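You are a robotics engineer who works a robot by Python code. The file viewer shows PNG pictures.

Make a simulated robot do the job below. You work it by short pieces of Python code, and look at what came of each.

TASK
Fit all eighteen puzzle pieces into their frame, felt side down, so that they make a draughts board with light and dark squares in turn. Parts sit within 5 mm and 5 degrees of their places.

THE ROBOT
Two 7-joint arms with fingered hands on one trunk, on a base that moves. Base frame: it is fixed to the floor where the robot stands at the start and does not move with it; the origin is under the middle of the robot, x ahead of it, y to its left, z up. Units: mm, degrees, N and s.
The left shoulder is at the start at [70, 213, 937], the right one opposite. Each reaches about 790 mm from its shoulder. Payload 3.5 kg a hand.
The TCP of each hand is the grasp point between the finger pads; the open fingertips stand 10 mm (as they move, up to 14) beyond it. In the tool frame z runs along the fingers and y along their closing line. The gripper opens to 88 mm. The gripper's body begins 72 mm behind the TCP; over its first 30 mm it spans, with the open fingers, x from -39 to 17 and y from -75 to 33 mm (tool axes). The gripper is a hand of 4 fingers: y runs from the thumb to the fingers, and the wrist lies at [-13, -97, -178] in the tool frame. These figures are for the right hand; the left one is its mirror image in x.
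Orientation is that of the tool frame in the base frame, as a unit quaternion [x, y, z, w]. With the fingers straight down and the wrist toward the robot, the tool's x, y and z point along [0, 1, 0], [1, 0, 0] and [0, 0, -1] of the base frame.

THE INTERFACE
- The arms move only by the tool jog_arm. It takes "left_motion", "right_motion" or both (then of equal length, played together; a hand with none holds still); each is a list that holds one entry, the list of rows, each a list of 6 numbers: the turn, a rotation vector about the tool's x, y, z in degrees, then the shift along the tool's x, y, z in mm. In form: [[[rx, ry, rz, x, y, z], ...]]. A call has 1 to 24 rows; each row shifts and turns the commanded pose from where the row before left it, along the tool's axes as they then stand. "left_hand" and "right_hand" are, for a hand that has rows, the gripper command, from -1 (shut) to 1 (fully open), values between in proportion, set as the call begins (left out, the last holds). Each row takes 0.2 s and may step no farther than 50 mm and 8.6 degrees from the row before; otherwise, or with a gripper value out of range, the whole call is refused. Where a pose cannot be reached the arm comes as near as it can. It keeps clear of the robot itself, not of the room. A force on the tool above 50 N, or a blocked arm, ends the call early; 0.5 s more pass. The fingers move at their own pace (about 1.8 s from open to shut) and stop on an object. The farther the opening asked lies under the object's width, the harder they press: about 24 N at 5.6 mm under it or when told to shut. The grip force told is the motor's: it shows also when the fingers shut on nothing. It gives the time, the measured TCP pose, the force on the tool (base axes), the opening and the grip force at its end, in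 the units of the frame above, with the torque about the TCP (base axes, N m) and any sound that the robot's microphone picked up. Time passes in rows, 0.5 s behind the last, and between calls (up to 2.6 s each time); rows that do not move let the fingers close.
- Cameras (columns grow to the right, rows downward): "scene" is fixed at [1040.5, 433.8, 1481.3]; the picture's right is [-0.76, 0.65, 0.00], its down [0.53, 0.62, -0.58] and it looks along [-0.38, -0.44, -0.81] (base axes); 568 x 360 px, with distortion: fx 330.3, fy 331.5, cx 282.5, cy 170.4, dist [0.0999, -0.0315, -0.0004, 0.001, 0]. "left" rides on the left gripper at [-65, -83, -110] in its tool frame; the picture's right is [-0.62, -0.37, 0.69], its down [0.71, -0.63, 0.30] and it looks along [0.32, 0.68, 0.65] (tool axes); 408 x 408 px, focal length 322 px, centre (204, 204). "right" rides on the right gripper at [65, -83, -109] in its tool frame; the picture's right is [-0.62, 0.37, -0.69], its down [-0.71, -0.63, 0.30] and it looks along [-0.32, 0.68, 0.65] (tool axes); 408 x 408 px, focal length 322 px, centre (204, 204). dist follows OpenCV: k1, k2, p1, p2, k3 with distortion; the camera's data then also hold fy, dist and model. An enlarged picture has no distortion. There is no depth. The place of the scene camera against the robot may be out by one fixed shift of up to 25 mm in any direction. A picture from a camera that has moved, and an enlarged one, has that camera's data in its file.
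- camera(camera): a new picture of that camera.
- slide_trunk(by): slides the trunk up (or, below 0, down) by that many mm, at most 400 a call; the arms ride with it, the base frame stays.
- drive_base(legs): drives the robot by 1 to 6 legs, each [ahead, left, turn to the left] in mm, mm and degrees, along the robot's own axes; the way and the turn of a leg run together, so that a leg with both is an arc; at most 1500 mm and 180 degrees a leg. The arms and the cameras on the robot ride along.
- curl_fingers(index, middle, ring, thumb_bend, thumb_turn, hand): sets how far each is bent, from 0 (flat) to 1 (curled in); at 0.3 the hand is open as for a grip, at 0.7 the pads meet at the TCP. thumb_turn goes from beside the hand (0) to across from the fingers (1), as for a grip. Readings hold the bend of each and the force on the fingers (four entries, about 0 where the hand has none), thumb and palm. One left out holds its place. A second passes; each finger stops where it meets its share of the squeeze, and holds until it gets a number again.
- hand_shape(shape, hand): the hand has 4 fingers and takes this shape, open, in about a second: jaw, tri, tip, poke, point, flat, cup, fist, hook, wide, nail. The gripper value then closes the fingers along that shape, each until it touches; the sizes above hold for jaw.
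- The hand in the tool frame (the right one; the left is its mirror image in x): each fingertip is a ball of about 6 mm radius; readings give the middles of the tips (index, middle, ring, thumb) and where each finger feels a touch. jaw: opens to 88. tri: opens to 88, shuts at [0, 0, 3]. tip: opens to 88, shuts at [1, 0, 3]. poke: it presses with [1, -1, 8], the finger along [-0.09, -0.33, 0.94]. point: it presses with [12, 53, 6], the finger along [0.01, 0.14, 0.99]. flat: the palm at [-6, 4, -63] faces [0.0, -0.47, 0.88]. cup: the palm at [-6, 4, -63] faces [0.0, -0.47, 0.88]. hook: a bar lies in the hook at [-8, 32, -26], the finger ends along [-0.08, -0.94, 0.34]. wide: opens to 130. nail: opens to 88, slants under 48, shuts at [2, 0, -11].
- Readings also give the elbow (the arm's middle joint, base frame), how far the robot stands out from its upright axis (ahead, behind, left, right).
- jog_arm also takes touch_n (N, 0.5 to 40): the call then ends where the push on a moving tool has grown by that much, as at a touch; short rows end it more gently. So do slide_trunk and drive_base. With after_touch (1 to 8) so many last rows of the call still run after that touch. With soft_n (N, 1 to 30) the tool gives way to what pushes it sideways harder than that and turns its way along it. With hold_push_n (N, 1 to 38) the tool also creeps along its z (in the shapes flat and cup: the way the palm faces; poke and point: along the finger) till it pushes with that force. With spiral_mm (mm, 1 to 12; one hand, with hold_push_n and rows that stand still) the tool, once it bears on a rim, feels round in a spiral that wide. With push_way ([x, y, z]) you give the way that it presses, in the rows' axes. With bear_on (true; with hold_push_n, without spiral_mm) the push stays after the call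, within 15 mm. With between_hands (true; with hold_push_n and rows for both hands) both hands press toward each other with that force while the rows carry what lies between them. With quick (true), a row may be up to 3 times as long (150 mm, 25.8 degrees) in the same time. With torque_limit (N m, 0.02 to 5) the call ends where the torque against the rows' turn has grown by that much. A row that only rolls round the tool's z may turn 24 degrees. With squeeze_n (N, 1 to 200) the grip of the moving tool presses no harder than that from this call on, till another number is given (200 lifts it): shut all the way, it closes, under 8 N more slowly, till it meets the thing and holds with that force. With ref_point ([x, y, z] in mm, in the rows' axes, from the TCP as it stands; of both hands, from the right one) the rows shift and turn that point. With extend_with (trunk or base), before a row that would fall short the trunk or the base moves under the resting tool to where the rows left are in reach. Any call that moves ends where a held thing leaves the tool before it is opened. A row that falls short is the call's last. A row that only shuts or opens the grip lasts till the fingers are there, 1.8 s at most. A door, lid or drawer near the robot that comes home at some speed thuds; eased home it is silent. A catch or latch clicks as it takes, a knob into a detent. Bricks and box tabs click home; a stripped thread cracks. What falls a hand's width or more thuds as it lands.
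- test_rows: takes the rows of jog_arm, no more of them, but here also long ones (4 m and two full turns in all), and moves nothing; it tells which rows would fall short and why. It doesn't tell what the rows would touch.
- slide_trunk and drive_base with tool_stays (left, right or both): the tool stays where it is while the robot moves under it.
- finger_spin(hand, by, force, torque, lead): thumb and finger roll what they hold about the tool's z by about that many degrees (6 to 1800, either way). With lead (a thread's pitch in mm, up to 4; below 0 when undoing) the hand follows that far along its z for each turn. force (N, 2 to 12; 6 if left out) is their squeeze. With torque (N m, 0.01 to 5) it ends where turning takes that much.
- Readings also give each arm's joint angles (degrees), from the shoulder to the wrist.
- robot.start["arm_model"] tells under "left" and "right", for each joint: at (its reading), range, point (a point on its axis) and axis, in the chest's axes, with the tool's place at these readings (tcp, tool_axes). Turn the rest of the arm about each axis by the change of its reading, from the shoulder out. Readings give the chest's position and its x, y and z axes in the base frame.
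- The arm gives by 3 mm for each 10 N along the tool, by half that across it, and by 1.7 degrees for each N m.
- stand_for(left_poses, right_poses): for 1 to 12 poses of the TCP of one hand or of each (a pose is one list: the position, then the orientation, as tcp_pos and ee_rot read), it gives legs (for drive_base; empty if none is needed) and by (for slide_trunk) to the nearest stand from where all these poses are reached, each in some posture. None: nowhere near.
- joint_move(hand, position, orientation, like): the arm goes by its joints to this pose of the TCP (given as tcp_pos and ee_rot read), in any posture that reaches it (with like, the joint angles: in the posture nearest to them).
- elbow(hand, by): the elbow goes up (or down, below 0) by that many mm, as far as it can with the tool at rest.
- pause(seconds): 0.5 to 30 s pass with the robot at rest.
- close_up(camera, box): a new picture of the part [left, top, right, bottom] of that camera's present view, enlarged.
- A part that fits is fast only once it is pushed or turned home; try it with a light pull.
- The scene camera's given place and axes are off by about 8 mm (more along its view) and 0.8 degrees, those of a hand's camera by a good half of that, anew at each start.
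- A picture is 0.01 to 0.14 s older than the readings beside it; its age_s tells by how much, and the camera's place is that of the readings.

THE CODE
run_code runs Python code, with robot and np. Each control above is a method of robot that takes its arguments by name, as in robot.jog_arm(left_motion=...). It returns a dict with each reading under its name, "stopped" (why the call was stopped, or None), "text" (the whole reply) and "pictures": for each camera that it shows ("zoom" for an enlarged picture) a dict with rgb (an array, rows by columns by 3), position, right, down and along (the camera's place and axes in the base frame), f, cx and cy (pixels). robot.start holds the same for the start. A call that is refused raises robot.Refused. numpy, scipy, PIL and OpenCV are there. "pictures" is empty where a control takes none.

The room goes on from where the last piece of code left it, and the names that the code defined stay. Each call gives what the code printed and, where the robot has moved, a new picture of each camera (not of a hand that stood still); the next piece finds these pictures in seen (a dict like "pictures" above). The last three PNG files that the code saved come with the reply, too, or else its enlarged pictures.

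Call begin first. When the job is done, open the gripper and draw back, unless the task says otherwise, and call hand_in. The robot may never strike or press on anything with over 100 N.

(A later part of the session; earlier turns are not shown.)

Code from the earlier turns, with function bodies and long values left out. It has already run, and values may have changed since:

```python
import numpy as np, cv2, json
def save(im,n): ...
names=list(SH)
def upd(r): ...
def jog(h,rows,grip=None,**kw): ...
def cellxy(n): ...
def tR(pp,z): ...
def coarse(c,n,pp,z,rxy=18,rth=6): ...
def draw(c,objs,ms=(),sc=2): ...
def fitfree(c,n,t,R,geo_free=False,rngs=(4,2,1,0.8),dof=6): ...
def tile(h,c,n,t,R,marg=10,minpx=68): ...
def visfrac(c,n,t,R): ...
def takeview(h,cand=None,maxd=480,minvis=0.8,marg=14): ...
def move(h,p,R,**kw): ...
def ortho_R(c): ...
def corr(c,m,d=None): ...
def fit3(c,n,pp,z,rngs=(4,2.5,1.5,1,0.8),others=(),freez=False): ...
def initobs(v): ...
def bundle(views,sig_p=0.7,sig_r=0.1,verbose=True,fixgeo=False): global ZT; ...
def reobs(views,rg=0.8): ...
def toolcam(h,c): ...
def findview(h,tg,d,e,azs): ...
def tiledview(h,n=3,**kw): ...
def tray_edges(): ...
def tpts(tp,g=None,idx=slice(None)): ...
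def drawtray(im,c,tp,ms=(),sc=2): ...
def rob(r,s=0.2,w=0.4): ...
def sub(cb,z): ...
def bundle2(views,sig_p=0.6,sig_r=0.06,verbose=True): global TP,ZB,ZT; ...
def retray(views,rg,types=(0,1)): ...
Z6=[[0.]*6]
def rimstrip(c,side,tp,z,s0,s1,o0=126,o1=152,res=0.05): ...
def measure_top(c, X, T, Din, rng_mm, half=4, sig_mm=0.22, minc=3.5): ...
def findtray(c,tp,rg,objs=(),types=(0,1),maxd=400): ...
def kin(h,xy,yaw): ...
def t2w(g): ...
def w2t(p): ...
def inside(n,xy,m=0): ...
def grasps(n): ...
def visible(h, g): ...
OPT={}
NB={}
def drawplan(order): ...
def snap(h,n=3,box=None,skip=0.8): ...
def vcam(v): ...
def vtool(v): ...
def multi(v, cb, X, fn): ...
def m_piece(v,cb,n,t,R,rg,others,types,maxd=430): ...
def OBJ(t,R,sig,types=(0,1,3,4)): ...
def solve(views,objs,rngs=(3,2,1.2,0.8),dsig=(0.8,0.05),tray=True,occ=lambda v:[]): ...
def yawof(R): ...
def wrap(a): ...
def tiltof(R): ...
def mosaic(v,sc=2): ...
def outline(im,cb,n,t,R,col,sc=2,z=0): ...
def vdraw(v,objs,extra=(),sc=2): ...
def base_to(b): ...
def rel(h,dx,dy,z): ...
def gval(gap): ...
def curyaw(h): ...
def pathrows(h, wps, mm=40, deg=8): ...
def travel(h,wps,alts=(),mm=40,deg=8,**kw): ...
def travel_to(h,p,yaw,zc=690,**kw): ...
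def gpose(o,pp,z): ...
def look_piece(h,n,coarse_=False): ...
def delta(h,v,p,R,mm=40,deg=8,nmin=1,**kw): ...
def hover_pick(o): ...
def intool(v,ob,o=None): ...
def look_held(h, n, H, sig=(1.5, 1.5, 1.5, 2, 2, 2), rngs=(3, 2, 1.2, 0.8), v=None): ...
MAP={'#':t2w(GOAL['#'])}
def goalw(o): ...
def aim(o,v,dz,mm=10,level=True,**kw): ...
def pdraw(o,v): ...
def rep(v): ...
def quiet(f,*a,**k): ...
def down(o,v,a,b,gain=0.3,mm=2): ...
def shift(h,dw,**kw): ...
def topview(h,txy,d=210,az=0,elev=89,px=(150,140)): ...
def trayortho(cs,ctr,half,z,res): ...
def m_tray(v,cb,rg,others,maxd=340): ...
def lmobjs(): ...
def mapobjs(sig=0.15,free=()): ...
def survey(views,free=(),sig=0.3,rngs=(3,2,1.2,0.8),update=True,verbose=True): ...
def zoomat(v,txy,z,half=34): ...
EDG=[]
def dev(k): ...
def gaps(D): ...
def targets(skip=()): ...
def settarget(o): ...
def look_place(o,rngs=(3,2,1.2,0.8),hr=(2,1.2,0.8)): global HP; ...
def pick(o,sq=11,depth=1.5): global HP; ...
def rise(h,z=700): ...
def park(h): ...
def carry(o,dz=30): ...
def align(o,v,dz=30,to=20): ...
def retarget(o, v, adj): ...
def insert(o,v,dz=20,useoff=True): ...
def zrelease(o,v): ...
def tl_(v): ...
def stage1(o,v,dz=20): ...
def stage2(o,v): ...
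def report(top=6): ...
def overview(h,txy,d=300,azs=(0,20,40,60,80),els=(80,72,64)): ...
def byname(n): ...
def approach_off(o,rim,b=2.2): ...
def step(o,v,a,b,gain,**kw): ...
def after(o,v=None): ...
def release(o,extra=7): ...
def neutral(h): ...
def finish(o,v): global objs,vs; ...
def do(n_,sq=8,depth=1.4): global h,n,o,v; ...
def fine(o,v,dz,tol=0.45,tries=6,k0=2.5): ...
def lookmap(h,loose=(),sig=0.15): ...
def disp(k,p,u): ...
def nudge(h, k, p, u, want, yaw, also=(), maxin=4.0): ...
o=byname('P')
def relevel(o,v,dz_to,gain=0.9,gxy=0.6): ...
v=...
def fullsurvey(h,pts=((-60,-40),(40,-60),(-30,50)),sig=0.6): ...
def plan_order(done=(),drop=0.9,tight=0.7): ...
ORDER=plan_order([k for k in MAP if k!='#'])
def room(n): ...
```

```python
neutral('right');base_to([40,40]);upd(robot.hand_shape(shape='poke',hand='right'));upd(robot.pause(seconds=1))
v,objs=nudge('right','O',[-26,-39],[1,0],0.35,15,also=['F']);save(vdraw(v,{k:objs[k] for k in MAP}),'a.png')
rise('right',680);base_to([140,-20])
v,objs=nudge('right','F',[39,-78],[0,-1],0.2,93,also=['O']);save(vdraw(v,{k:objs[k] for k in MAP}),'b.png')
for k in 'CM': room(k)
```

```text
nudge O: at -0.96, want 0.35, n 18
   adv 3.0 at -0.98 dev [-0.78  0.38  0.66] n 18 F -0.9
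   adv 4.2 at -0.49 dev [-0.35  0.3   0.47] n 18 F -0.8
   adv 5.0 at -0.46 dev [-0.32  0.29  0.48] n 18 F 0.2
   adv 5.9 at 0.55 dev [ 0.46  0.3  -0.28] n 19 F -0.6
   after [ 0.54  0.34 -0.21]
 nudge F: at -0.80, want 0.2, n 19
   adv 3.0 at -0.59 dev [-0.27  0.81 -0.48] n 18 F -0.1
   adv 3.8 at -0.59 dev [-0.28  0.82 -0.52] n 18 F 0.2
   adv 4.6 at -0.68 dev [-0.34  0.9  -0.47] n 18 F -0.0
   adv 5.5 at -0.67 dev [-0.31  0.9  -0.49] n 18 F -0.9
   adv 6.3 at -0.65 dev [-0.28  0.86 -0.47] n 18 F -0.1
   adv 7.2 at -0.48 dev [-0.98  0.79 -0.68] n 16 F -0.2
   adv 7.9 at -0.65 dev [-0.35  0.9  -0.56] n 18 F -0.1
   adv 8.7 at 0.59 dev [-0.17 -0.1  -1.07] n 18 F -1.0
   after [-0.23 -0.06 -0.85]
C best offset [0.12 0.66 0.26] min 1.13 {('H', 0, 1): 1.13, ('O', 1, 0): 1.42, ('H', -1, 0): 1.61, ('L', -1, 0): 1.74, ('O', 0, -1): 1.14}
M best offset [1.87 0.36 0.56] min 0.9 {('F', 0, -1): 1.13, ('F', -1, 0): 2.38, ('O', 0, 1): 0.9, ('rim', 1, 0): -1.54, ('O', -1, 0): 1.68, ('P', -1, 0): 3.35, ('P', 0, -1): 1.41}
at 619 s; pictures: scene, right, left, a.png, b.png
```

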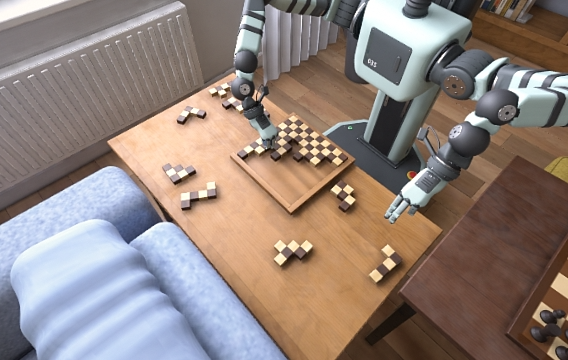

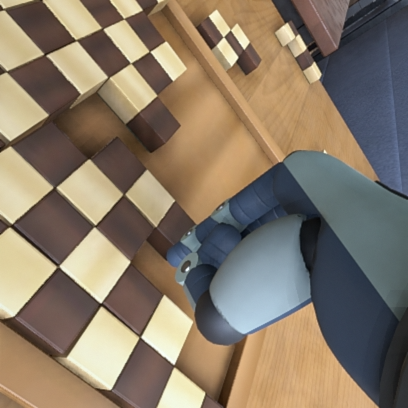

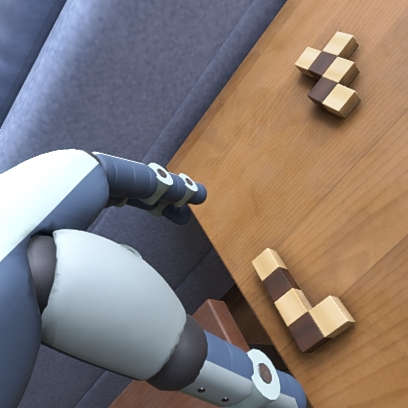

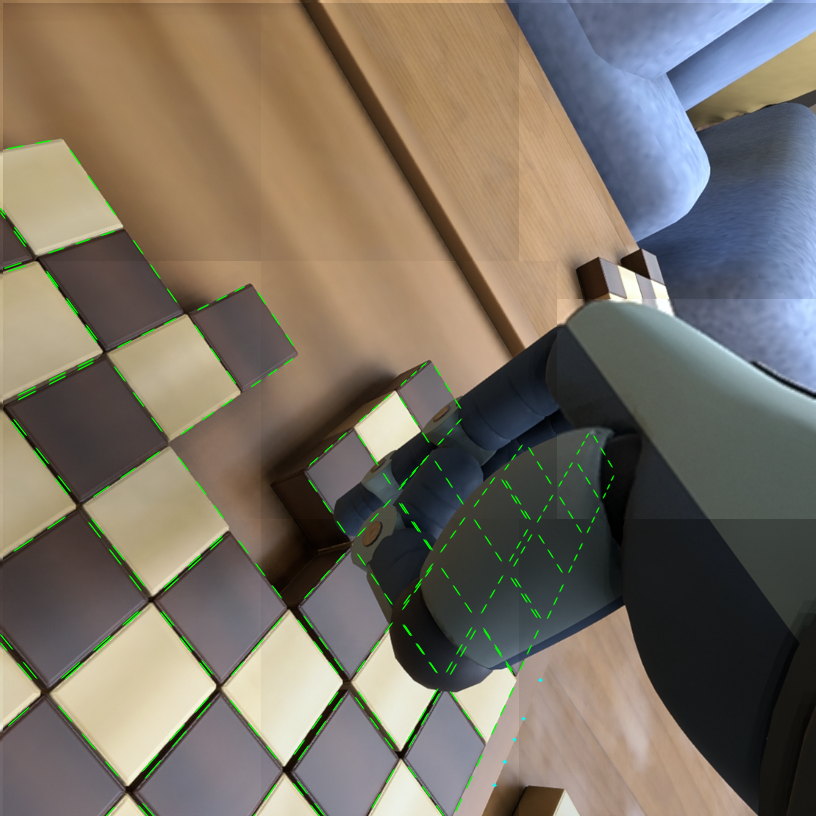

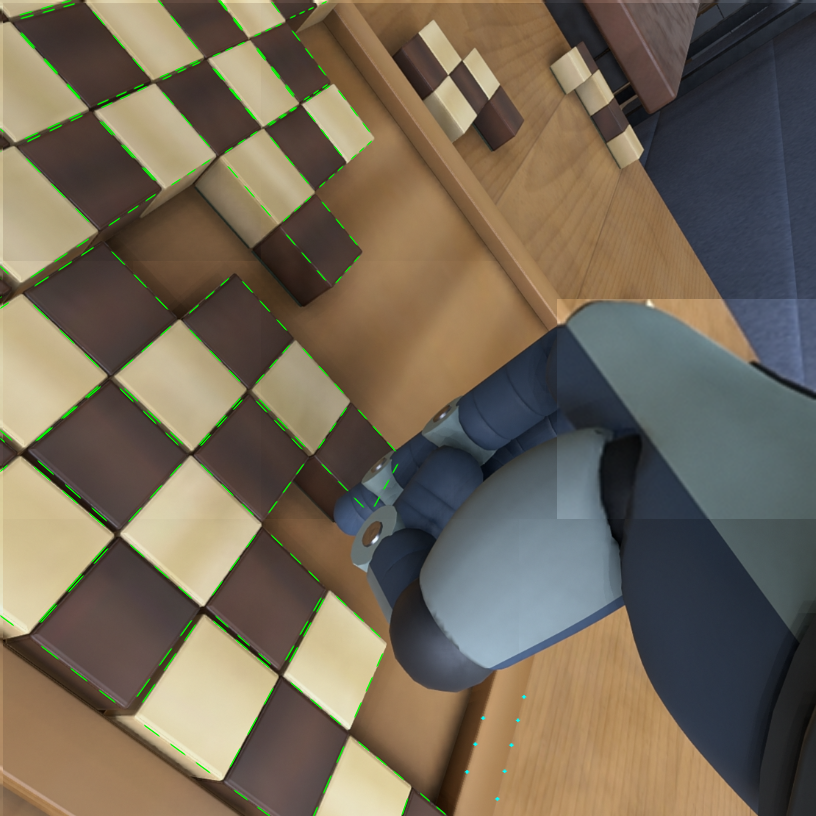

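```python
rise('right',690);upd(robot.hand_shape(shape='tri',hand='right'))
vs=[overview('right',(20,-50),d=270,azs=(60,80,40))];objs=survey(vs,sig=0.5);room('C')
do('C',depth=1.3)
```

```text
H: dx -0.94 dy 0.53 dyaw 0.31 dz -0.00 tilt 0.0 sd 0.17 0.19 n 34/39
  L: dx -0.37 dy 0.52 dyaw 0.93 dz 0.00 tilt 0.0 sd 0.29 0.30 n 6/6
  B: dx -0.01 dy 0.13 dyaw -0.02 dz -0.00 tilt 0.0 sd 0.20 0.29 n 7/7
  F: dx -0.19 dy 0.06 dyaw -0.71 dz -0.00 tilt 0.0 sd 0.17 0.15 n 23/23
  O: dx 0.53 dy 0.32 dyaw -0.16 dz 0.00 tilt 0.0 sd 0.16 0.15 n 35/40
  P: dx -0.27 dy -0.26 dyaw -0.11 dz 0.00 tilt 0.0 sd 0.15 0.13 n 35/45
  tray (34, 0.14) lm {'D': 13, 'I': 20} [array([ 0.3, -0.7, -0.3])]
C best offset [-0.02  0.68  0.28] min 0.99 {('H', 0, 1): 1.06, ('O', 1, 0): 1.39, ('H', -1, 0): 1.72, ('L', -1, 0): 1.61, ('O', 0, -1): 0.99}
C seen [ 900.5 -135.8  -29.8] 588.0 was [ 900.9 -135.6  -29.8] n 52 52 0.11
 before [ 0.09 -0.51 -1.18] gripped [ 0.08 -1.27 -1.36] [-0.22  0.01  0.21] lifted [ 0.02 -1.31 -1.25] [-0.28 -0.03  0.23] 48 52 [3.9, 3.8, 0.1, 0.0, 7.6, 0.0] 20.8
C target [-0.49  0.3  -0.13] min gap to placed (0.88, 'L') min gap left 0.44
right p=[594.6 -71.9 627.2] yaw=93.0 tilt=0.2 F=[0.4, -0.6, -0.7] gap=19.5 grip=8.4 q=[116  28  46 103  17 -26 -99] stop=None
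 xy  1.88  1.47 z 28.2 yaw  0.49 tilt  0.5 -0.5 w 2.21|held 48/49|d [ 1.8 -1.3 -1. ] sd 0.15 tray 7 pcs 111/122 lm 61 F [0.4, -0.6, -0.7]
 xy -0.37 -0.36 z 21.8 yaw -0.65 tilt  0.3  0.8 w 0.82|held 48/50|d [ 0.8 -0.1  0.4] sd 0.15 tray 0 pcs 98/106 lm 62 F [-0.3, 0.2, -0.8]
 xy -0.27  0.55 z 21.3 yaw -0.62 tilt  0.3  0.2 w 1.04|held 46/48|d [ 0.3 -0.2 -0.2] sd 0.15 tray 0 pcs 98/104 lm 60 F [0.6, 0.0, 0.2]
 xy -0.06  0.36 z 20.7 yaw  1.10 tilt -0.3 -0.2 w 1.04|held 46/49|d [0.4 0.  0.6] sd 0.15 tray 0 pcs 97/103 lm 60 F [-0.2, -0.1, -0.1]
 stage 1 offset [0.45 0.37 0.39] gap 1.0 release at 11.1
 xy -0.78 -0.26 z 19.5 yaw  0.12 tilt -0.8 -1.3 w 0.57|held 46/49|d [0.2 0.5 0.2] sd 0.16 tray 0 pcs 98/102 lm 61 F [-0.8, 0.1, -0.3]
 xy -0.11 -0.10 z 20.2 yaw -0.15 tilt -0.4 -0.9 w 0.27|held 47/50|d [-0.1 -0.3 -0.6] sd 0.15 tray 0 pcs 106/113 lm 60 F [0.1, -0.2, -0.8]
 xy -0.01 -0.34 z 12.4 yaw  0.04 tilt  0.0 -0.6 w 0.36|held 46/50|d [0.1 0.7 0.1] sd 0.15 tray 0 pcs 94/97 lm 61 F [-1.1, -0.8, -0.5]
 xy -1.21  0.73 z 11.6 yaw -0.38 tilt -0.0  0.2 w 1.42|held 40/49|d [ 0.9  0.4 -0.6] sd 0.16 tray 0 pcs 87/96 lm 61 F [-0.1, 0.2, 0.3]
 xy -0.47  0.67 z 11.3 yaw  0.52 tilt -0.1  0.5 w 0.99|held 43/49|d [-0.1  0.6 -0.6] sd 0.16 tray 0 pcs 88/95 lm 61 F [-0.1, -0.4, -0.2]
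 xy  0.45  0.01 z 11.3 yaw  0.38 tilt -0.1  0.4 w 0.53|held 45/49|d [ 0.5 -0.3  0.4] sd 0.16 tray 0 pcs 85/94 lm 62 F [0.2, -0.3, -0.5]
 xy  0.11  0.15 z 11.4 yaw -0.08 tilt -0.1  0.5 w 0.18|held 44/48|d [0.7 0.6 0.3] sd 0.16 tray 0 pcs 86/94 lm 61 F [1.4, 0.4, -0.7]
 released right p=[591.5 -74.  611.9] yaw=92.4 tilt=1.3 F=[-0.3, -0.4, 0.9] gap=32.4 grip=0.1 q=[114  28  45 102  16 -25 -99] stop=None
  tray (52, 0.26) lm {'Q': 109} [array([ 0.2, -0. ,  0.5]), array([-0.9,  0.1,  0.8])]
  C height 0.12 tilt 0.3 n 55/58 FLAT=True
  #: dx 0.14 dy -0.15 dyaw -0.00 dz 0.01 tilt 0.0 sd 0.12 0.14 n 6/6
  R: dx -0.72 dy -0.10 dyaw 0.07 dz -0.00 tilt 0.0 sd 0.12 0.17 n 47/49
  E: dx -0.37 dy 0.32 dyaw -0.17 dz 0.00 tilt 0.0 sd 0.17 0.16 n 23/23
  H: dx -0.82 dy 0.71 dyaw 0.30 dz 0.00 tilt 0.0 sd 0.11 0.14 n 61/67
  L: dx -0.09 dy 0.74 dyaw 0.88 dz 0.00 tilt 0.0 sd 0.50 0.29 n 2/2
  A: dx -0.27 dy 0.80 dyaw 0.27 dz 0.00 tilt 0.0 sd 0.50 0.23 n 2/2
  F: dx 0.20 dy -0.24 dyaw -0.48 dz -0.00 tilt 0.0 sd 0.15 0.15 n 23/23
  O: dx 1.17 dy -0.76 dyaw 0.08 dz -0.00 tilt 0.0 sd 0.13 0.15 n 31/31
  P: dx -0.18 dy -0.24 dyaw 0.14 dz 0.00 tilt 0.0 sd 0.15 0.14 n 41/43
  C: dx 1.13 dy -0.43 dyaw 0.51 dz 0.00 tilt 0.0 sd 0.11 0.14 n 55/59
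  tray (51, 0.18) lm {'Q': 109} [array([ 0.3, -0.1,  0.6]), array([-0.8,  0.1,  0.9])]
tightest future gaps [('C-D', 0.03), ('O-M', 0.21), ('C-K', 0.22), ('D-rim', 0.25), ('H-K', 0.3), ('H-Q', 0.32)]
tightest present gaps [('O-F', -0.13), ('R-rim', -0.09), ('B-O', 0.08), ('A-rim', 0.12), ('#-R', 0.13), ('F-O', 0.14)]
  landed minus target [ 1.62 -0.74  0.63]
at 705 s; pictures: scene, right, left, a.png, b.png
```

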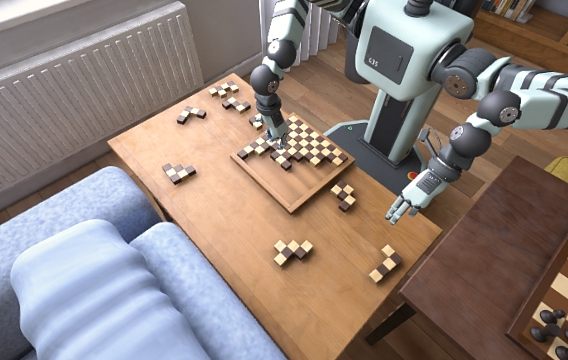

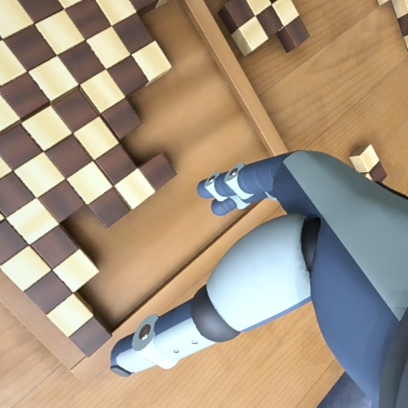

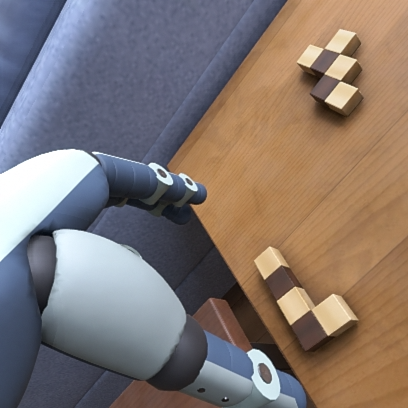

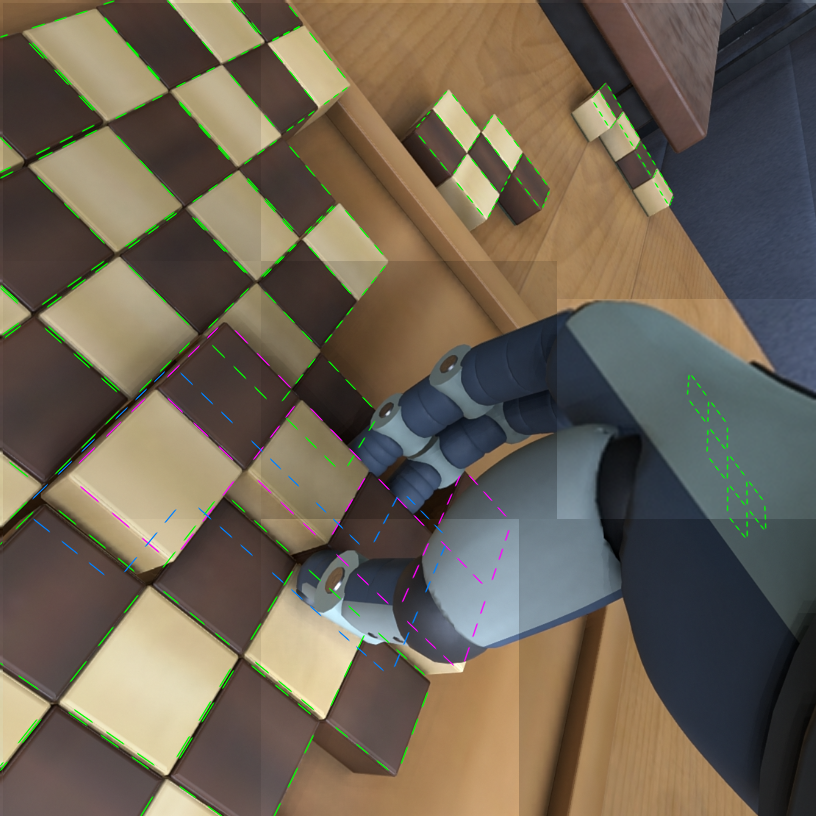

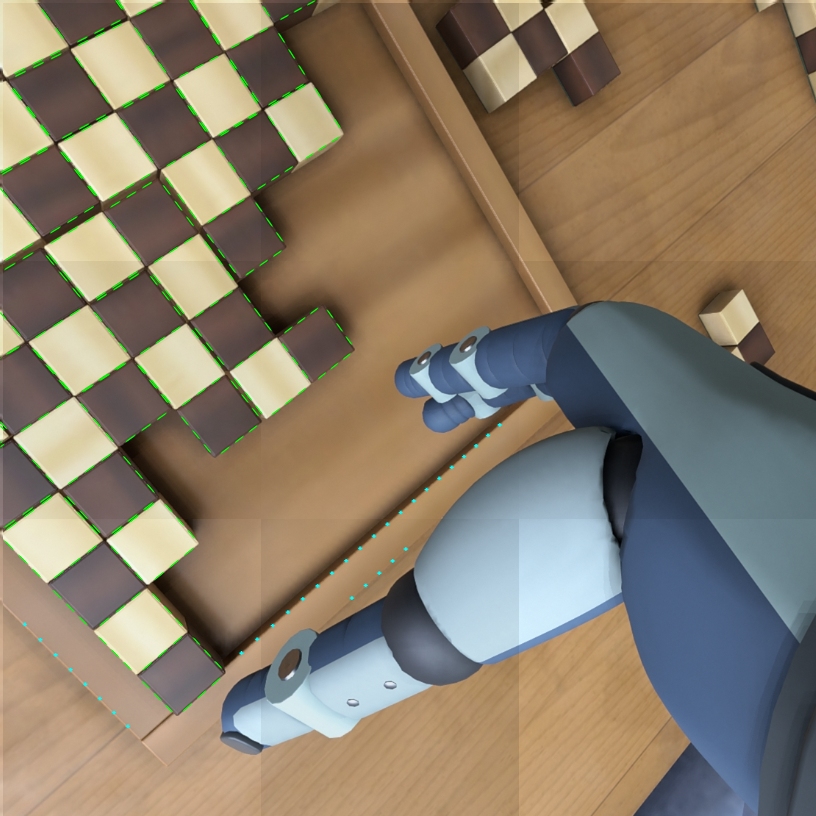

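```python
def pokeon(h):
    rise(h,670);upd(robot.hand_shape(shape='poke',hand=h));upd(robot.pause(seconds=1.5))
def pokeoff(h):
    rise(h,680);upd(robot.hand_shape(shape='tri',hand=h))
travel_to('right',np.r_[t2w(np.array([65,-26,0]))[:2],680],93,zc=680);pokeon('right')
v,objs=nudge('right','O',[52,-39],[-1,0],0.3,93,also=['C','F'])
v,objs=nudge('right','C',[52,-13],[-1,0],0.6,93,also=['O','H']);save(vdraw(v,{k:objs[k] for k in MAP}),'a.png')
pokeoff('right');vs=[overview('right',(20,-40),d=270,azs=(60,80,40))];objs=survey(vs,sig=0.5);report();room('M')
```

```text
nudge O: at -0.99, want 0.3, n 17
   adv 3.0 at -0.99 dev [ 0.98 -0.97 -0.02] n 17 F 0.1
   adv 4.2 at -1.02 dev [ 1.01 -0.96 -0.03] n 15 F -0.8
   adv 5.4 at -1.04 dev [ 1.04 -1.01  0.02] n 15 F -1.0
   adv 6.6 at -1.10 dev [ 1.11 -1.01  0.04] n 15 F -0.4
   adv 7.8 at -0.69 dev [ 0.83 -0.92  0.46] n 15 F -1.0
   adv 8.8 at 0.45 dev [-0.31 -0.84  0.45] n 15 F -0.1
   after [-0.3  -0.73  0.42]
 nudge C: at -0.43, want 0.6, n 30
   adv 3.0 at -0.58 dev [ 0.58 -0.86  0.51] n 27 F 0.3
   adv 4.2 at -0.44 dev [ 0.44 -0.55  0.35] n 24 F 0.5
   adv 5.2 at -0.55 dev [ 0.55 -0.3   0.5 ] n 24 F -0.2
   adv 6.4 at -0.39 dev [ 0.39 -0.49  0.23] n 27 F 0.2
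   adv 7.4 at 1.15 dev [-1.15 -0.7   0.3 ] n 24 F -0.0
   after [-1.16 -0.92  0.47]
  H: dx -0.89 dy 0.34 dyaw 0.54 dz -0.00 tilt 0.0 sd 0.18 0.20 n 25/28
  B: dx -0.05 dy -0.16 dyaw -0.06 dz 0.00 tilt 0.0 sd 0.20 0.30 n 7/7
  F: dx 0.10 dy -0.41 dyaw -0.90 dz -0.00 tilt 0.0 sd 0.17 0.16 n 18/23
  O: dx -0.35 dy -0.80 dyaw 0.50 dz -0.00 tilt 0.0 sd 0.16 0.15 n 23/23
  P: dx -0.26 dy -0.31 dyaw 0.06 dz 0.00 tilt 0.0 sd 0.15 0.13 n 43/45
  C: dx -1.41 dy -0.73 dyaw 0.48 dz 0.00 tilt 0.0 sd 0.16 0.18 n 31/32
  tray (33, 0.15) lm {'D': 10, 'I': 20} [array([-0.3,  0.4, -1. ])]
tightest future gaps [('F-M', 0.23), ('H-K', 0.35), ('K-C', 0.37), ('H-Q', 0.48), ('M-rim', 0.66), ('Q-rim', 0.68)]
tightest present gaps [('B-O', -0.27), ('F-O', -0.13), ('R-rim', -0.09), ('F-rim', 0.06), ('A-rim', 0.12), ('E-H', 0.12)]
M best offset [1.57 0.16 0.76] min 0.92 {('F', 0, -1): 1.12, ('F', -1, 0): 1.67, ('O', 0, 1): 0.92, ('rim', 1, 0): -1.37, ('O', -1, 0): 2.62, ('P', -1, 0): 3.0, ('P', 0, -1): 1.16}
at 775 s; pictures: scene, right, a.png
```

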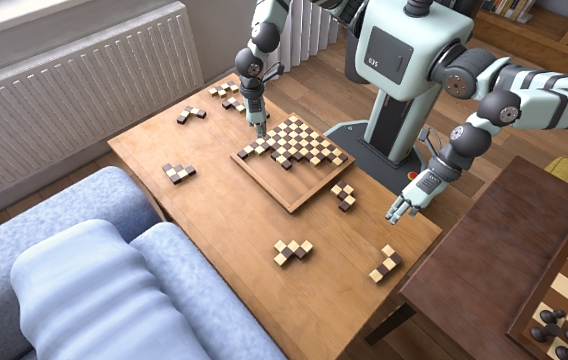

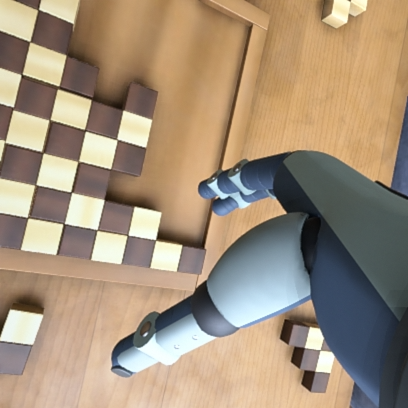

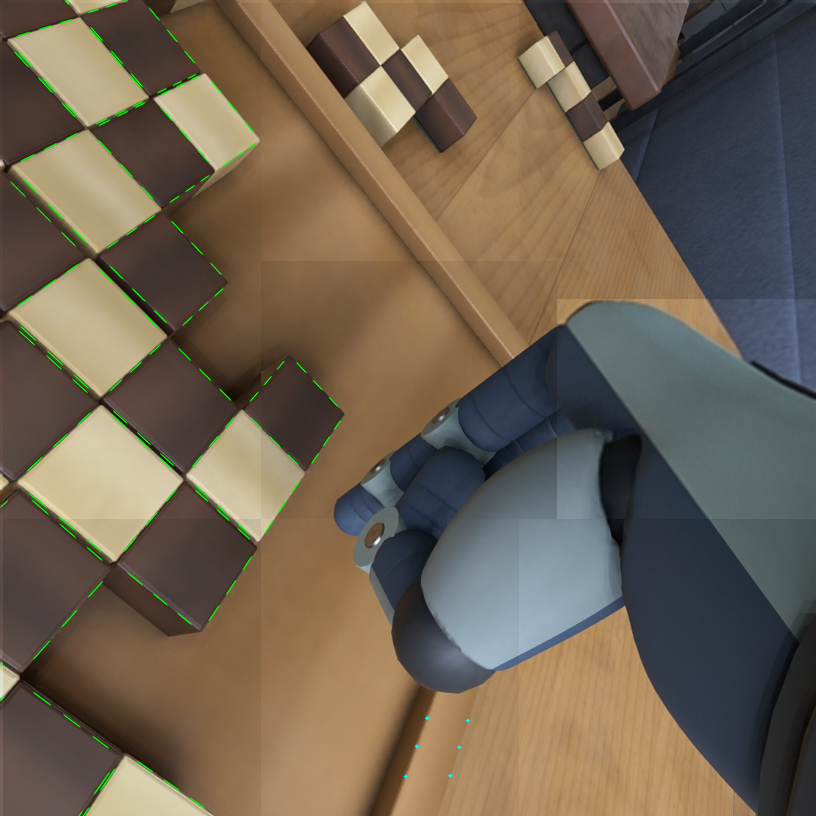

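```python
do('M',depth=1.3)
```

```text
M seen [800.3 180.    5.5] 587.4 was [800.5 180.    5.3] n 61 57 0.1
 before [-0.37  0.64 -1.77] gripped [-0.43  0.23 -1.42] [-0.49  0.01 -0.1 ] lifted [-0.62  0.03 -1.31] [-0.58  2.84 -0.09] 55 60 [4.0, 3.2, 0.0, 0.0, 7.3, 0.1] 47.3
M target [-0.05 -0.37  0.07] min gap to placed (0.23, 'F') min gap left 0.23
left p=[ 684.  -134.6  627.1] yaw=-87.4 tilt=0.3 F=[-0.4, 0.8, -0.4] gap=45.8 grip=8.0 q=[120  21  36 106   4 -18 -87] stop=None
 xy -0.69  0.52 z 27.9 yaw -0.73 tilt -0.1 -3.2 w 0.98|held 60/60|d [ 0.2 -0.7  0.1] sd 0.16 tray 18 pcs 37/37 lm 82 F [-0.4, 0.8, -0.4]
 xy -0.87  0.06 z 21.7 yaw -0.26 tilt  0.1 -0.7 w 0.83|held 59/60|d [ 0.8 -0.5  1. ] sd 0.17 tray 16 pcs 35/35 lm 84 F [0.7, -0.5, -0.3]
 xy -0.66  0.68 z 20.5 yaw -0.17 tilt  0.1 -0.7 w 0.82|held 59/60|d [-0.5 -0.7  0. ] sd 0.17 tray 18 pcs 31/33 lm 81 F [0.2, -0.2, -0.8]
 stage 1 offset [1.62 0.54 0.7 ] gap 0.92 release at 11.9
 xy -0.19  0.17 z 20.4 yaw -0.01 tilt -0.1 -0.3 w 0.15|held 59/60|d [-0.2  0.2  0.1] sd 0.16 tray 19 pcs 37/38 lm 75 F [0.1, 0.2, -0.8]
 xy -0.69  0.14 z 13.2 yaw  0.57 tilt  0.1 -0.4 w 0.91|held 57/59|d [-0.6 -0.3 -0. ] sd 0.18 tray 17 pcs 31/33 lm 67 F [0.7, 0.4, 0.3]
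 stage 2 offset [-0.14  0.17 -0.31] gap 0.18 rim 0.88
 xy -1.14 -0.15 z 13.8 yaw  0.89 tilt  0.3 -0.6 w 1.49|held 58/61|d [ 0.7 -0.   0. ] sd 0.19 tray 16 pcs 30/35 lm 71 F [0.5, -0.6, -0.3]
 xy -0.03 -0.11 z 12.7 yaw  0.96 tilt  0.3 -0.4 w 0.71|held 57/59|d [ 1.   0.  -0.8] sd 0.18 tray 17 pcs 30/35 lm 71 F [0.9, -0.2, 0.2]
 xy -0.06  0.24 z 13.1 yaw  0.05 tilt  0.5  0.9 w 0.39|held 59/60|d [ 0.6 -0.7 -0.4] sd 0.18 tray 15 pcs 31/35 lm 73 F [0.3, 0.3, -0.3]
 xy -0.11  0.21 z 12.9 yaw -0.03 tilt  0.5  0.9 w 0.32|held 60/61|d [ 0.5 -0.7 -0.4] sd 0.18 tray 16 pcs 30/35 lm 74 F [0.1, 0.5, 0.5]
 released left p=[ 686.  -134.6  611. ] yaw=-87.5 tilt=2.8 F=[0.3, 0.1, 1.0] gap=60.5 grip=0.0 q=[117  20  36 103   3 -21 -86] stop=None
  tray (86, 0.27) lm {'D': 6, 'G': 21, 'I': 32, 'J': 36} [array([0. , 0.2, 0.6]), array([ 0.7,  0.2, -0.8])]
  M height 0.29 tilt 0.5 n 67/68 FLAT=True
  B: dx -0.11 dy 0.06 dyaw -0.06 dz 0.00 tilt 0.0 sd 0.27 0.30 n 6/6
  F: dx -0.58 dy -0.55 dyaw -0.67 dz -0.00 tilt 0.0 sd 0.17 0.15 n 21/26
  O: dx -0.93 dy -0.81 dyaw 0.64 dz 0.00 tilt 0.0 sd 0.24 0.50 n 2/2
  P: dx -0.39 dy -0.21 dyaw 0.32 dz 0.00 tilt 0.0 sd 0.12 0.14 n 54/54
  C: dx -1.54 dy -0.99 dyaw 0.34 dz -0.00 tilt 0.0 sd 0.19 0.35 n 5/5
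  M: dx -0.68 dy 0.15 dyaw -0.67 dz 0.00 tilt 0.0 sd 0.11 0.14 n 68/68
  tray (86, 0.22) lm {'D': 6, 'G': 21, 'I': 32, 'J': 36} [array([-0. ,  0.2,  0.6]), array([ 0.6,  0.2, -0.7])]
tightest future gaps [('H-K', 0.38), ('K-C', 0.4), ('H-Q', 0.48), ('M-D', 0.64), ('Q-rim', 0.68), ('K-J', 0.73)]
tightest present gaps [('B-O', -0.27), ('M-O', -0.23), ('R-rim', -0.09), ('F-rim', -0.04), ('B-F', -0.02), ('A-rim', 0.12)]
  landed minus target [-0.62  0.52 -0.74]
at 818 s; pictures: scene, right, left, a.png, b.png
```

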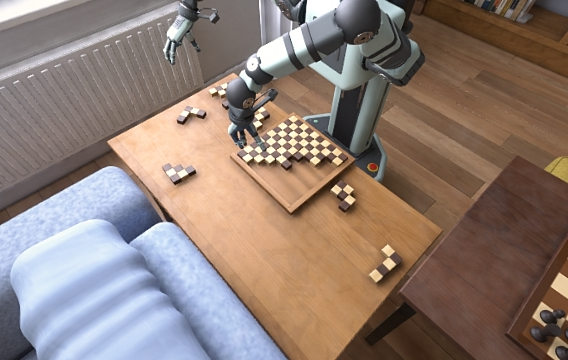

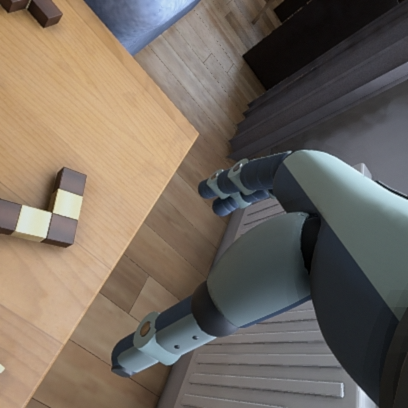

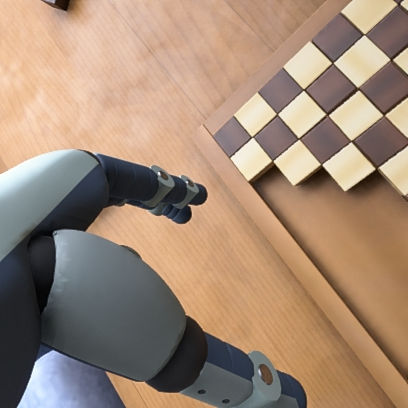

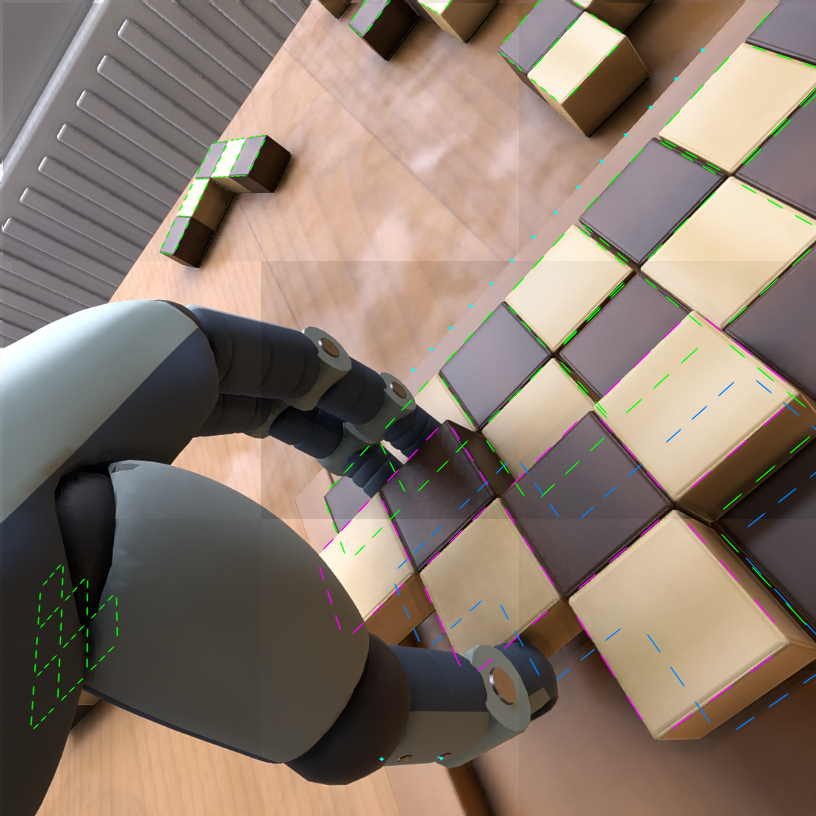

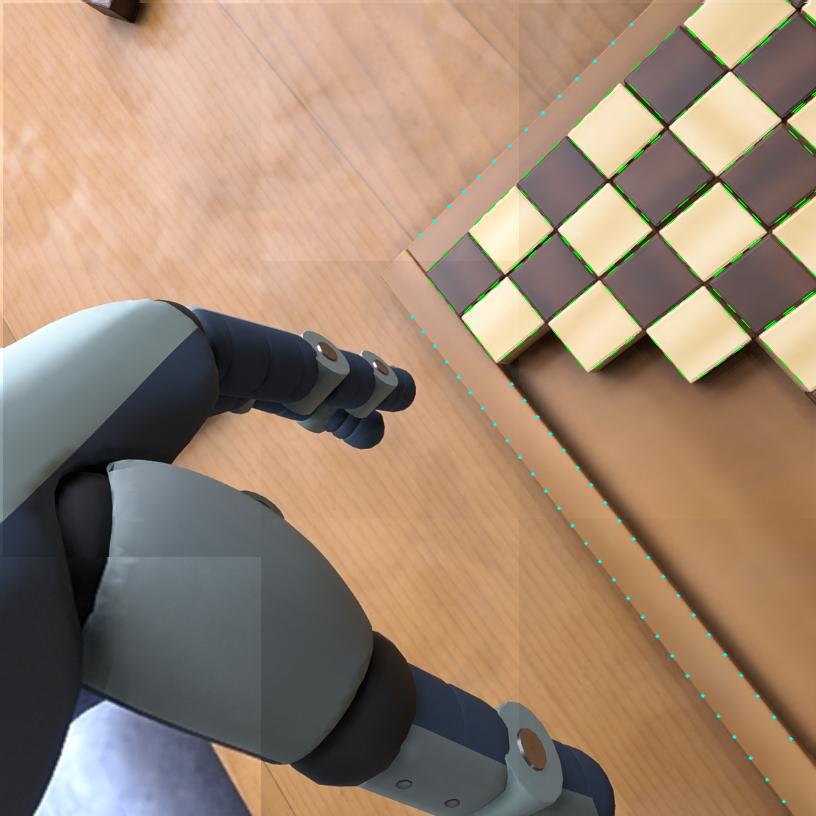

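```python
park('left');base_to([140,-20]);travel_to('right',np.r_[t2w(np.array([13,13,0]))[:2],680],93,zc=700);pokeon('right')
v,objs=nudge('right','C',[26,13],[1,0],-0.35,93,also=['O','H'])
pokeoff('right');vs=[overview('right',(20,-20),d=270,azs=(60,80,40))];objs=survey(vs,sig=0.5);report();room('K');room('D')
```

```text
nudge C: at -1.25, want -0.35, n 16
   adv 3.0 at -1.26 dev [-0.94 -0.39  0.7 ] n 15 F 0.3
   adv 3.9 at -1.55 dev [-1.24 -0.35  0.68] n 16 F -0.3
   adv 5.1 at -1.47 dev [-1.15 -0.33  0.7 ] n 16 F -0.2
   adv 6.2 at -1.47 dev [-1.16 -0.33  0.7 ] n 16 F 1.0
   adv 7.4 at -1.55 dev [-1.24 -0.32  0.67] n 16 F 0.0
   adv 8.6 at -1.19 dev [-0.95 -0.17  0.52] n 16 F -1.1
   adv 9.4 at -0.64 dev [-0.54 -0.27  0.22] n 16 F -0.5
   adv 10.0 at 0.17 dev [ 0.15 -0.11 -0.03] n 16 F -0.2
   after [-0.01 -0.36 -0.6 ]
  H: dx -1.05 dy 0.46 dyaw 0.53 dz -0.00 tilt 0.0 sd 0.18 0.21 n 31/32
  B: dx -0.08 dy -0.11 dyaw -0.11 dz 0.00 tilt 0.0 sd 0.20 0.31 n 6/6
  F: dx -0.75 dy -0.75 dyaw -0.49 dz -0.00 tilt 0.0 sd 0.18 0.16 n 15/15
  O: dx -0.91 dy -0.70 dyaw 0.64 dz -0.00 tilt 0.0 sd 0.17 0.19 n 14/14
  P: dx -0.48 dy -0.32 dyaw 0.39 dz 0.00 tilt 0.0 sd 0.16 0.14 n 27/27
  C: dx -0.28 dy -0.39 dyaw -0.25 dz 0.00 tilt 0.0 sd 0.15 0.18 n 31/34
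  M: dx -0.76 dy 0.13 dyaw -0.54 dz 0.00 tilt 0.0 sd 0.15 0.15 n 35/35
  tray (32, 0.21) lm {'D': 8, 'I': 14} [array([-0.6,  0. , -0.4])]
tightest future gaps [('H-K', 0.33), ('H-Q', 0.42), ('Q-rim', 0.63), ('C-K', 0.7), ('K-J', 0.7), ('K-Q', 0.74)]
tightest present gaps [('B-O', -0.27), ('F-rim', -0.2), ('R-rim', -0.09), ('B-F', -0.07), ('E-H', -0.03), ('P-rim', -0.0)]
K best offset [-0.08  1.48 -0.2 ] min 0.96 {('C', -1, 0): 1.02, ('C', 0, -1): 2.98, ('H', -1, 0): 1.67, ('H', 0, -1): 1.75, ('C', 1, 0): 0.96}
D best offset [ 0.94  1.32 -0.08] min 2.02 {('C', -1, 0): 2.22, ('rim', 1, 0): -0.33, ('M', -1, 0): 2.31, ('M', 0, -1): 2.02}
at 844 s; pictures: scene, right, left, 4201_zoom.png, 4202_zoom.png, 4203_zoom.png
```

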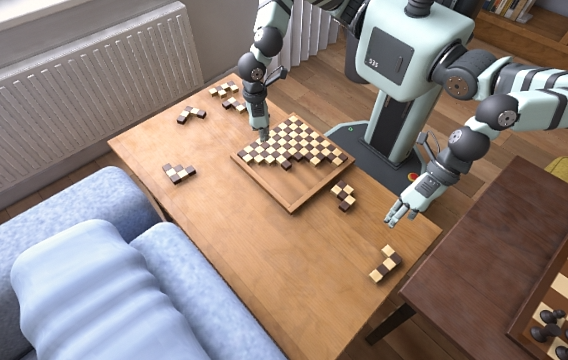

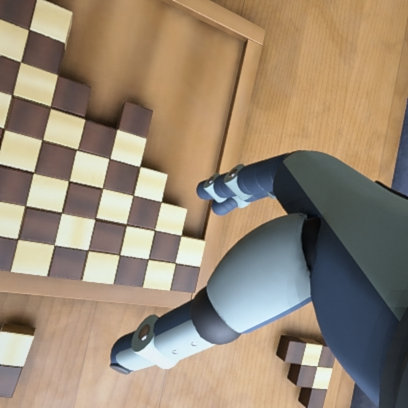

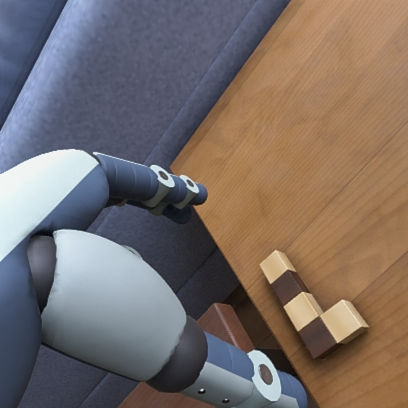

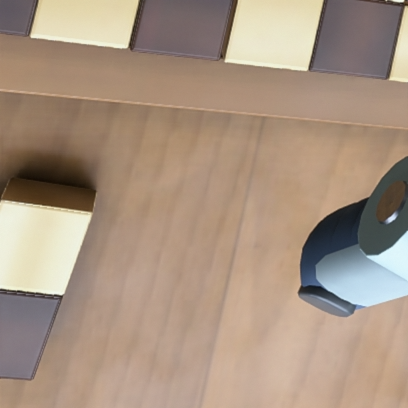

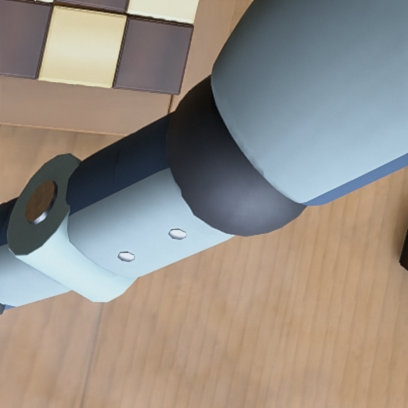

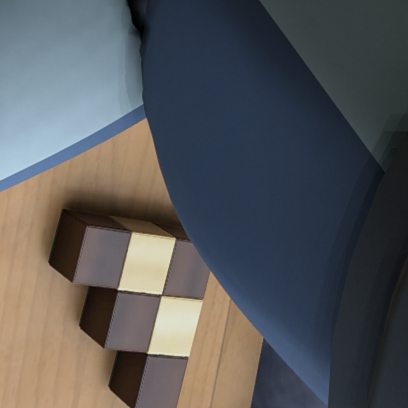

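```python
do('D',depth=1.3)
```

```text
D seen [ 906.9 -251.9   -1.2] 587.4 was [ 906.3 -251.9   -1.2] n 50 47 0.08
 before [-0.48 -0.52 -0.86] gripped [-0.5   0.54 -0.6 ] [-0.39 -0.    0.28] lifted [-0.46  0.46 -0.47] [-0.43  0.21  0.27] 48 54 [3.2, 3.9, 0.0, 0.0, 7.2, 0.0] 47.2
D target [-0.38 -0.12 -0.28] min gap to placed (0.74, 'M') min gap left 0.33
right p=[680.5 -83.6 629.5] yaw=92.6 tilt=0.2 F=[-0.2, 0.2, -1.1] gap=46.4 grip=7.7 q=[ 117   31   44  108   17  -23 -100] stop=None
 xy -0.85 -0.13 z 28.8 yaw -0.80 tilt  0.5  1.2 w 1.59|held 51/54|d [ 1.3  0.5 -1.2] sd 0.16 tray 1 pcs 82/87 lm 31 F [-0.2, 0.2, -1.1]
 xy  0.12  0.81 z 21.0 yaw -0.27 tilt  0.7  0.4 w 1.11|held 51/54|d [ 0.4 -0.6 -0.1] sd 0.16 tray 1 pcs 75/79 lm 25 F [0.4, -0.5, -1.0]
 xy  0.20  0.91 z 20.1 yaw  1.18 tilt -0.1 -0.4 w 1.25|held 49/53|d [ 0.3  0.2 -1.1] sd 0.16 tray 2 pcs 74/79 lm 25 F [-0.9, -0.5, -0.4]
 xy  0.35  0.38 z 19.7 yaw  0.55 tilt -0.1 -0.4 w 0.77|held 49/53|d [-1.3  0.3 -0.2] sd 0.16 tray 0 pcs 74/78 lm 20 F [0.1, -0.4, -0.5]
 stage 1 offset [ 1.24  1.35 -0.04] gap 2.13 release at 10.5
 xy  0.67  0.35 z 19.5 yaw  0.56 tilt -0.1 -0.3 w 1.07|held 50/54|d [0.4 0.3 0. ] sd 0.17 tray 0 pcs 74/79 lm 21 F [-0.8, -0.7, 0.1]
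 xy  0.65  0.37 z 19.5 yaw  0.57 tilt -0.1 -0.3 w 1.06|held 49/53|d [ 0.4  0.3 -0. ] sd 0.17 tray 0 pcs 74/79 lm 21 F [-0.4, 0.3, -0.4]
 xy -0.53  0.53 z 20.4 yaw -0.98 tilt -0.0 -0.1 w 1.12|held 50/54|d [-1.   0.1  0.3] sd 0.16 tray 0 pcs 75/80 lm 20 F [0.0, 0.1, -0.9]
 xy -0.70  0.43 z 20.3 yaw -0.85 tilt  0.0  0.1 w 1.24|held 50/54|d [ 0.2 -0.7 -0.8] sd 0.17 tray 0 pcs 74/78 lm 20 F [-0.5, 0.2, -1.1]
 xy  0.59 -0.38 z 20.1 yaw  0.03 tilt -0.6 -0.2 w 0.65|held 50/54|d [ 0.3 -0.3 -0.3] sd 0.16 tray 1 pcs 76/81 lm 21 F [-0.4, 0.3, -1.7]
 xy  0.30 -0.16 z 12.8 yaw  0.16 tilt -0.3 -0.4 w 0.48|held 41/52|d [ 0.3 -0.9  0.4] sd 0.17 tray 1 pcs 60/64 lm 16 F [-0.8, 0.3, -0.3]
 stage 2 offset [-0.35  0.84  0.02] gap 0.63 rim 1.25
 xy  0.40 -0.05 z 13.2 yaw  0.28 tilt -0.4 -0.0 w 0.58|held 42/52|d [0.6 0.2 0.9] sd 0.17 tray 2 pcs 60/64 lm 18 F [0.3, -0.3, -1.0]
 xy  0.61 -0.46 z 11.3 yaw  0.53 tilt -0.2  0.3 w 0.87|held 37/49|d [-0.4 -0.5  0.4] sd 0.17 tray 1 pcs 54/64 lm 16 F [0.0, 0.4, -0.9]
 released right p=[680.5 -82.  612.7] yaw=93.1 tilt=1.4 F=[0.7, 0.1, 0.1] gap=55.9 grip=0.0 q=[ 115   30   43  107   15  -20 -101] stop=None
  tray (50, 0.3) lm {'Q': 36} [array([ 0.4,  1.1, -0.4]), array([-0.1,  0.1, -0.7])]
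  D height -0.02 tilt 0.6 n 63/65 FLAT=True
  H: dx -1.00 dy 0.66 dyaw 0.31 dz 0.00 tilt 0.0 sd 0.16 0.22 n 33/34
  O: dx -1.00 dy -0.70 dyaw 0.62 dz -0.00 tilt 0.0 sd 0.20 0.50 n 8/8
  P: dx -0.63 dy -0.51 dyaw 0.25 dz 0.00 tilt 0.0 sd 0.20 0.35 n 5/8
  C: dx -0.61 dy -0.71 dyaw -0.21 dz 0.00 tilt 0.0 sd 0.15 0.23 n 38/46
  M: dx -0.98 dy 0.02 dyaw -0.41 dz 0.01 tilt 0.0 sd 0.13 0.21 n 32/32
  D: dx -1.10 dy -0.98 dyaw -0.44 dz -0.00 tilt 0.0 sd 0.12 0.20 n 62/65
  tray (50, 0.21) lm {'Q': 36} [array([ 0.3,  1. , -0.4]), array([-0.2,  0. , -0.7])]
tightest future gaps [('H-K', 0.28), ('H-Q', 0.34), ('Q-rim', 0.56), ('K-Q', 0.64), ('K-J', 0.69), ('C-K', 0.7)]
tightest present gaps [('B-O', -0.27), ('F-rim', -0.2), ('R-rim', -0.09), ('B-F', -0.07), ('P-rim', -0.0), ('A-rim', 0.12)]
  landed minus target [-0.72 -0.86 -0.16]
at 886 s; pictures: scene, right, left, a.png, b.png
```

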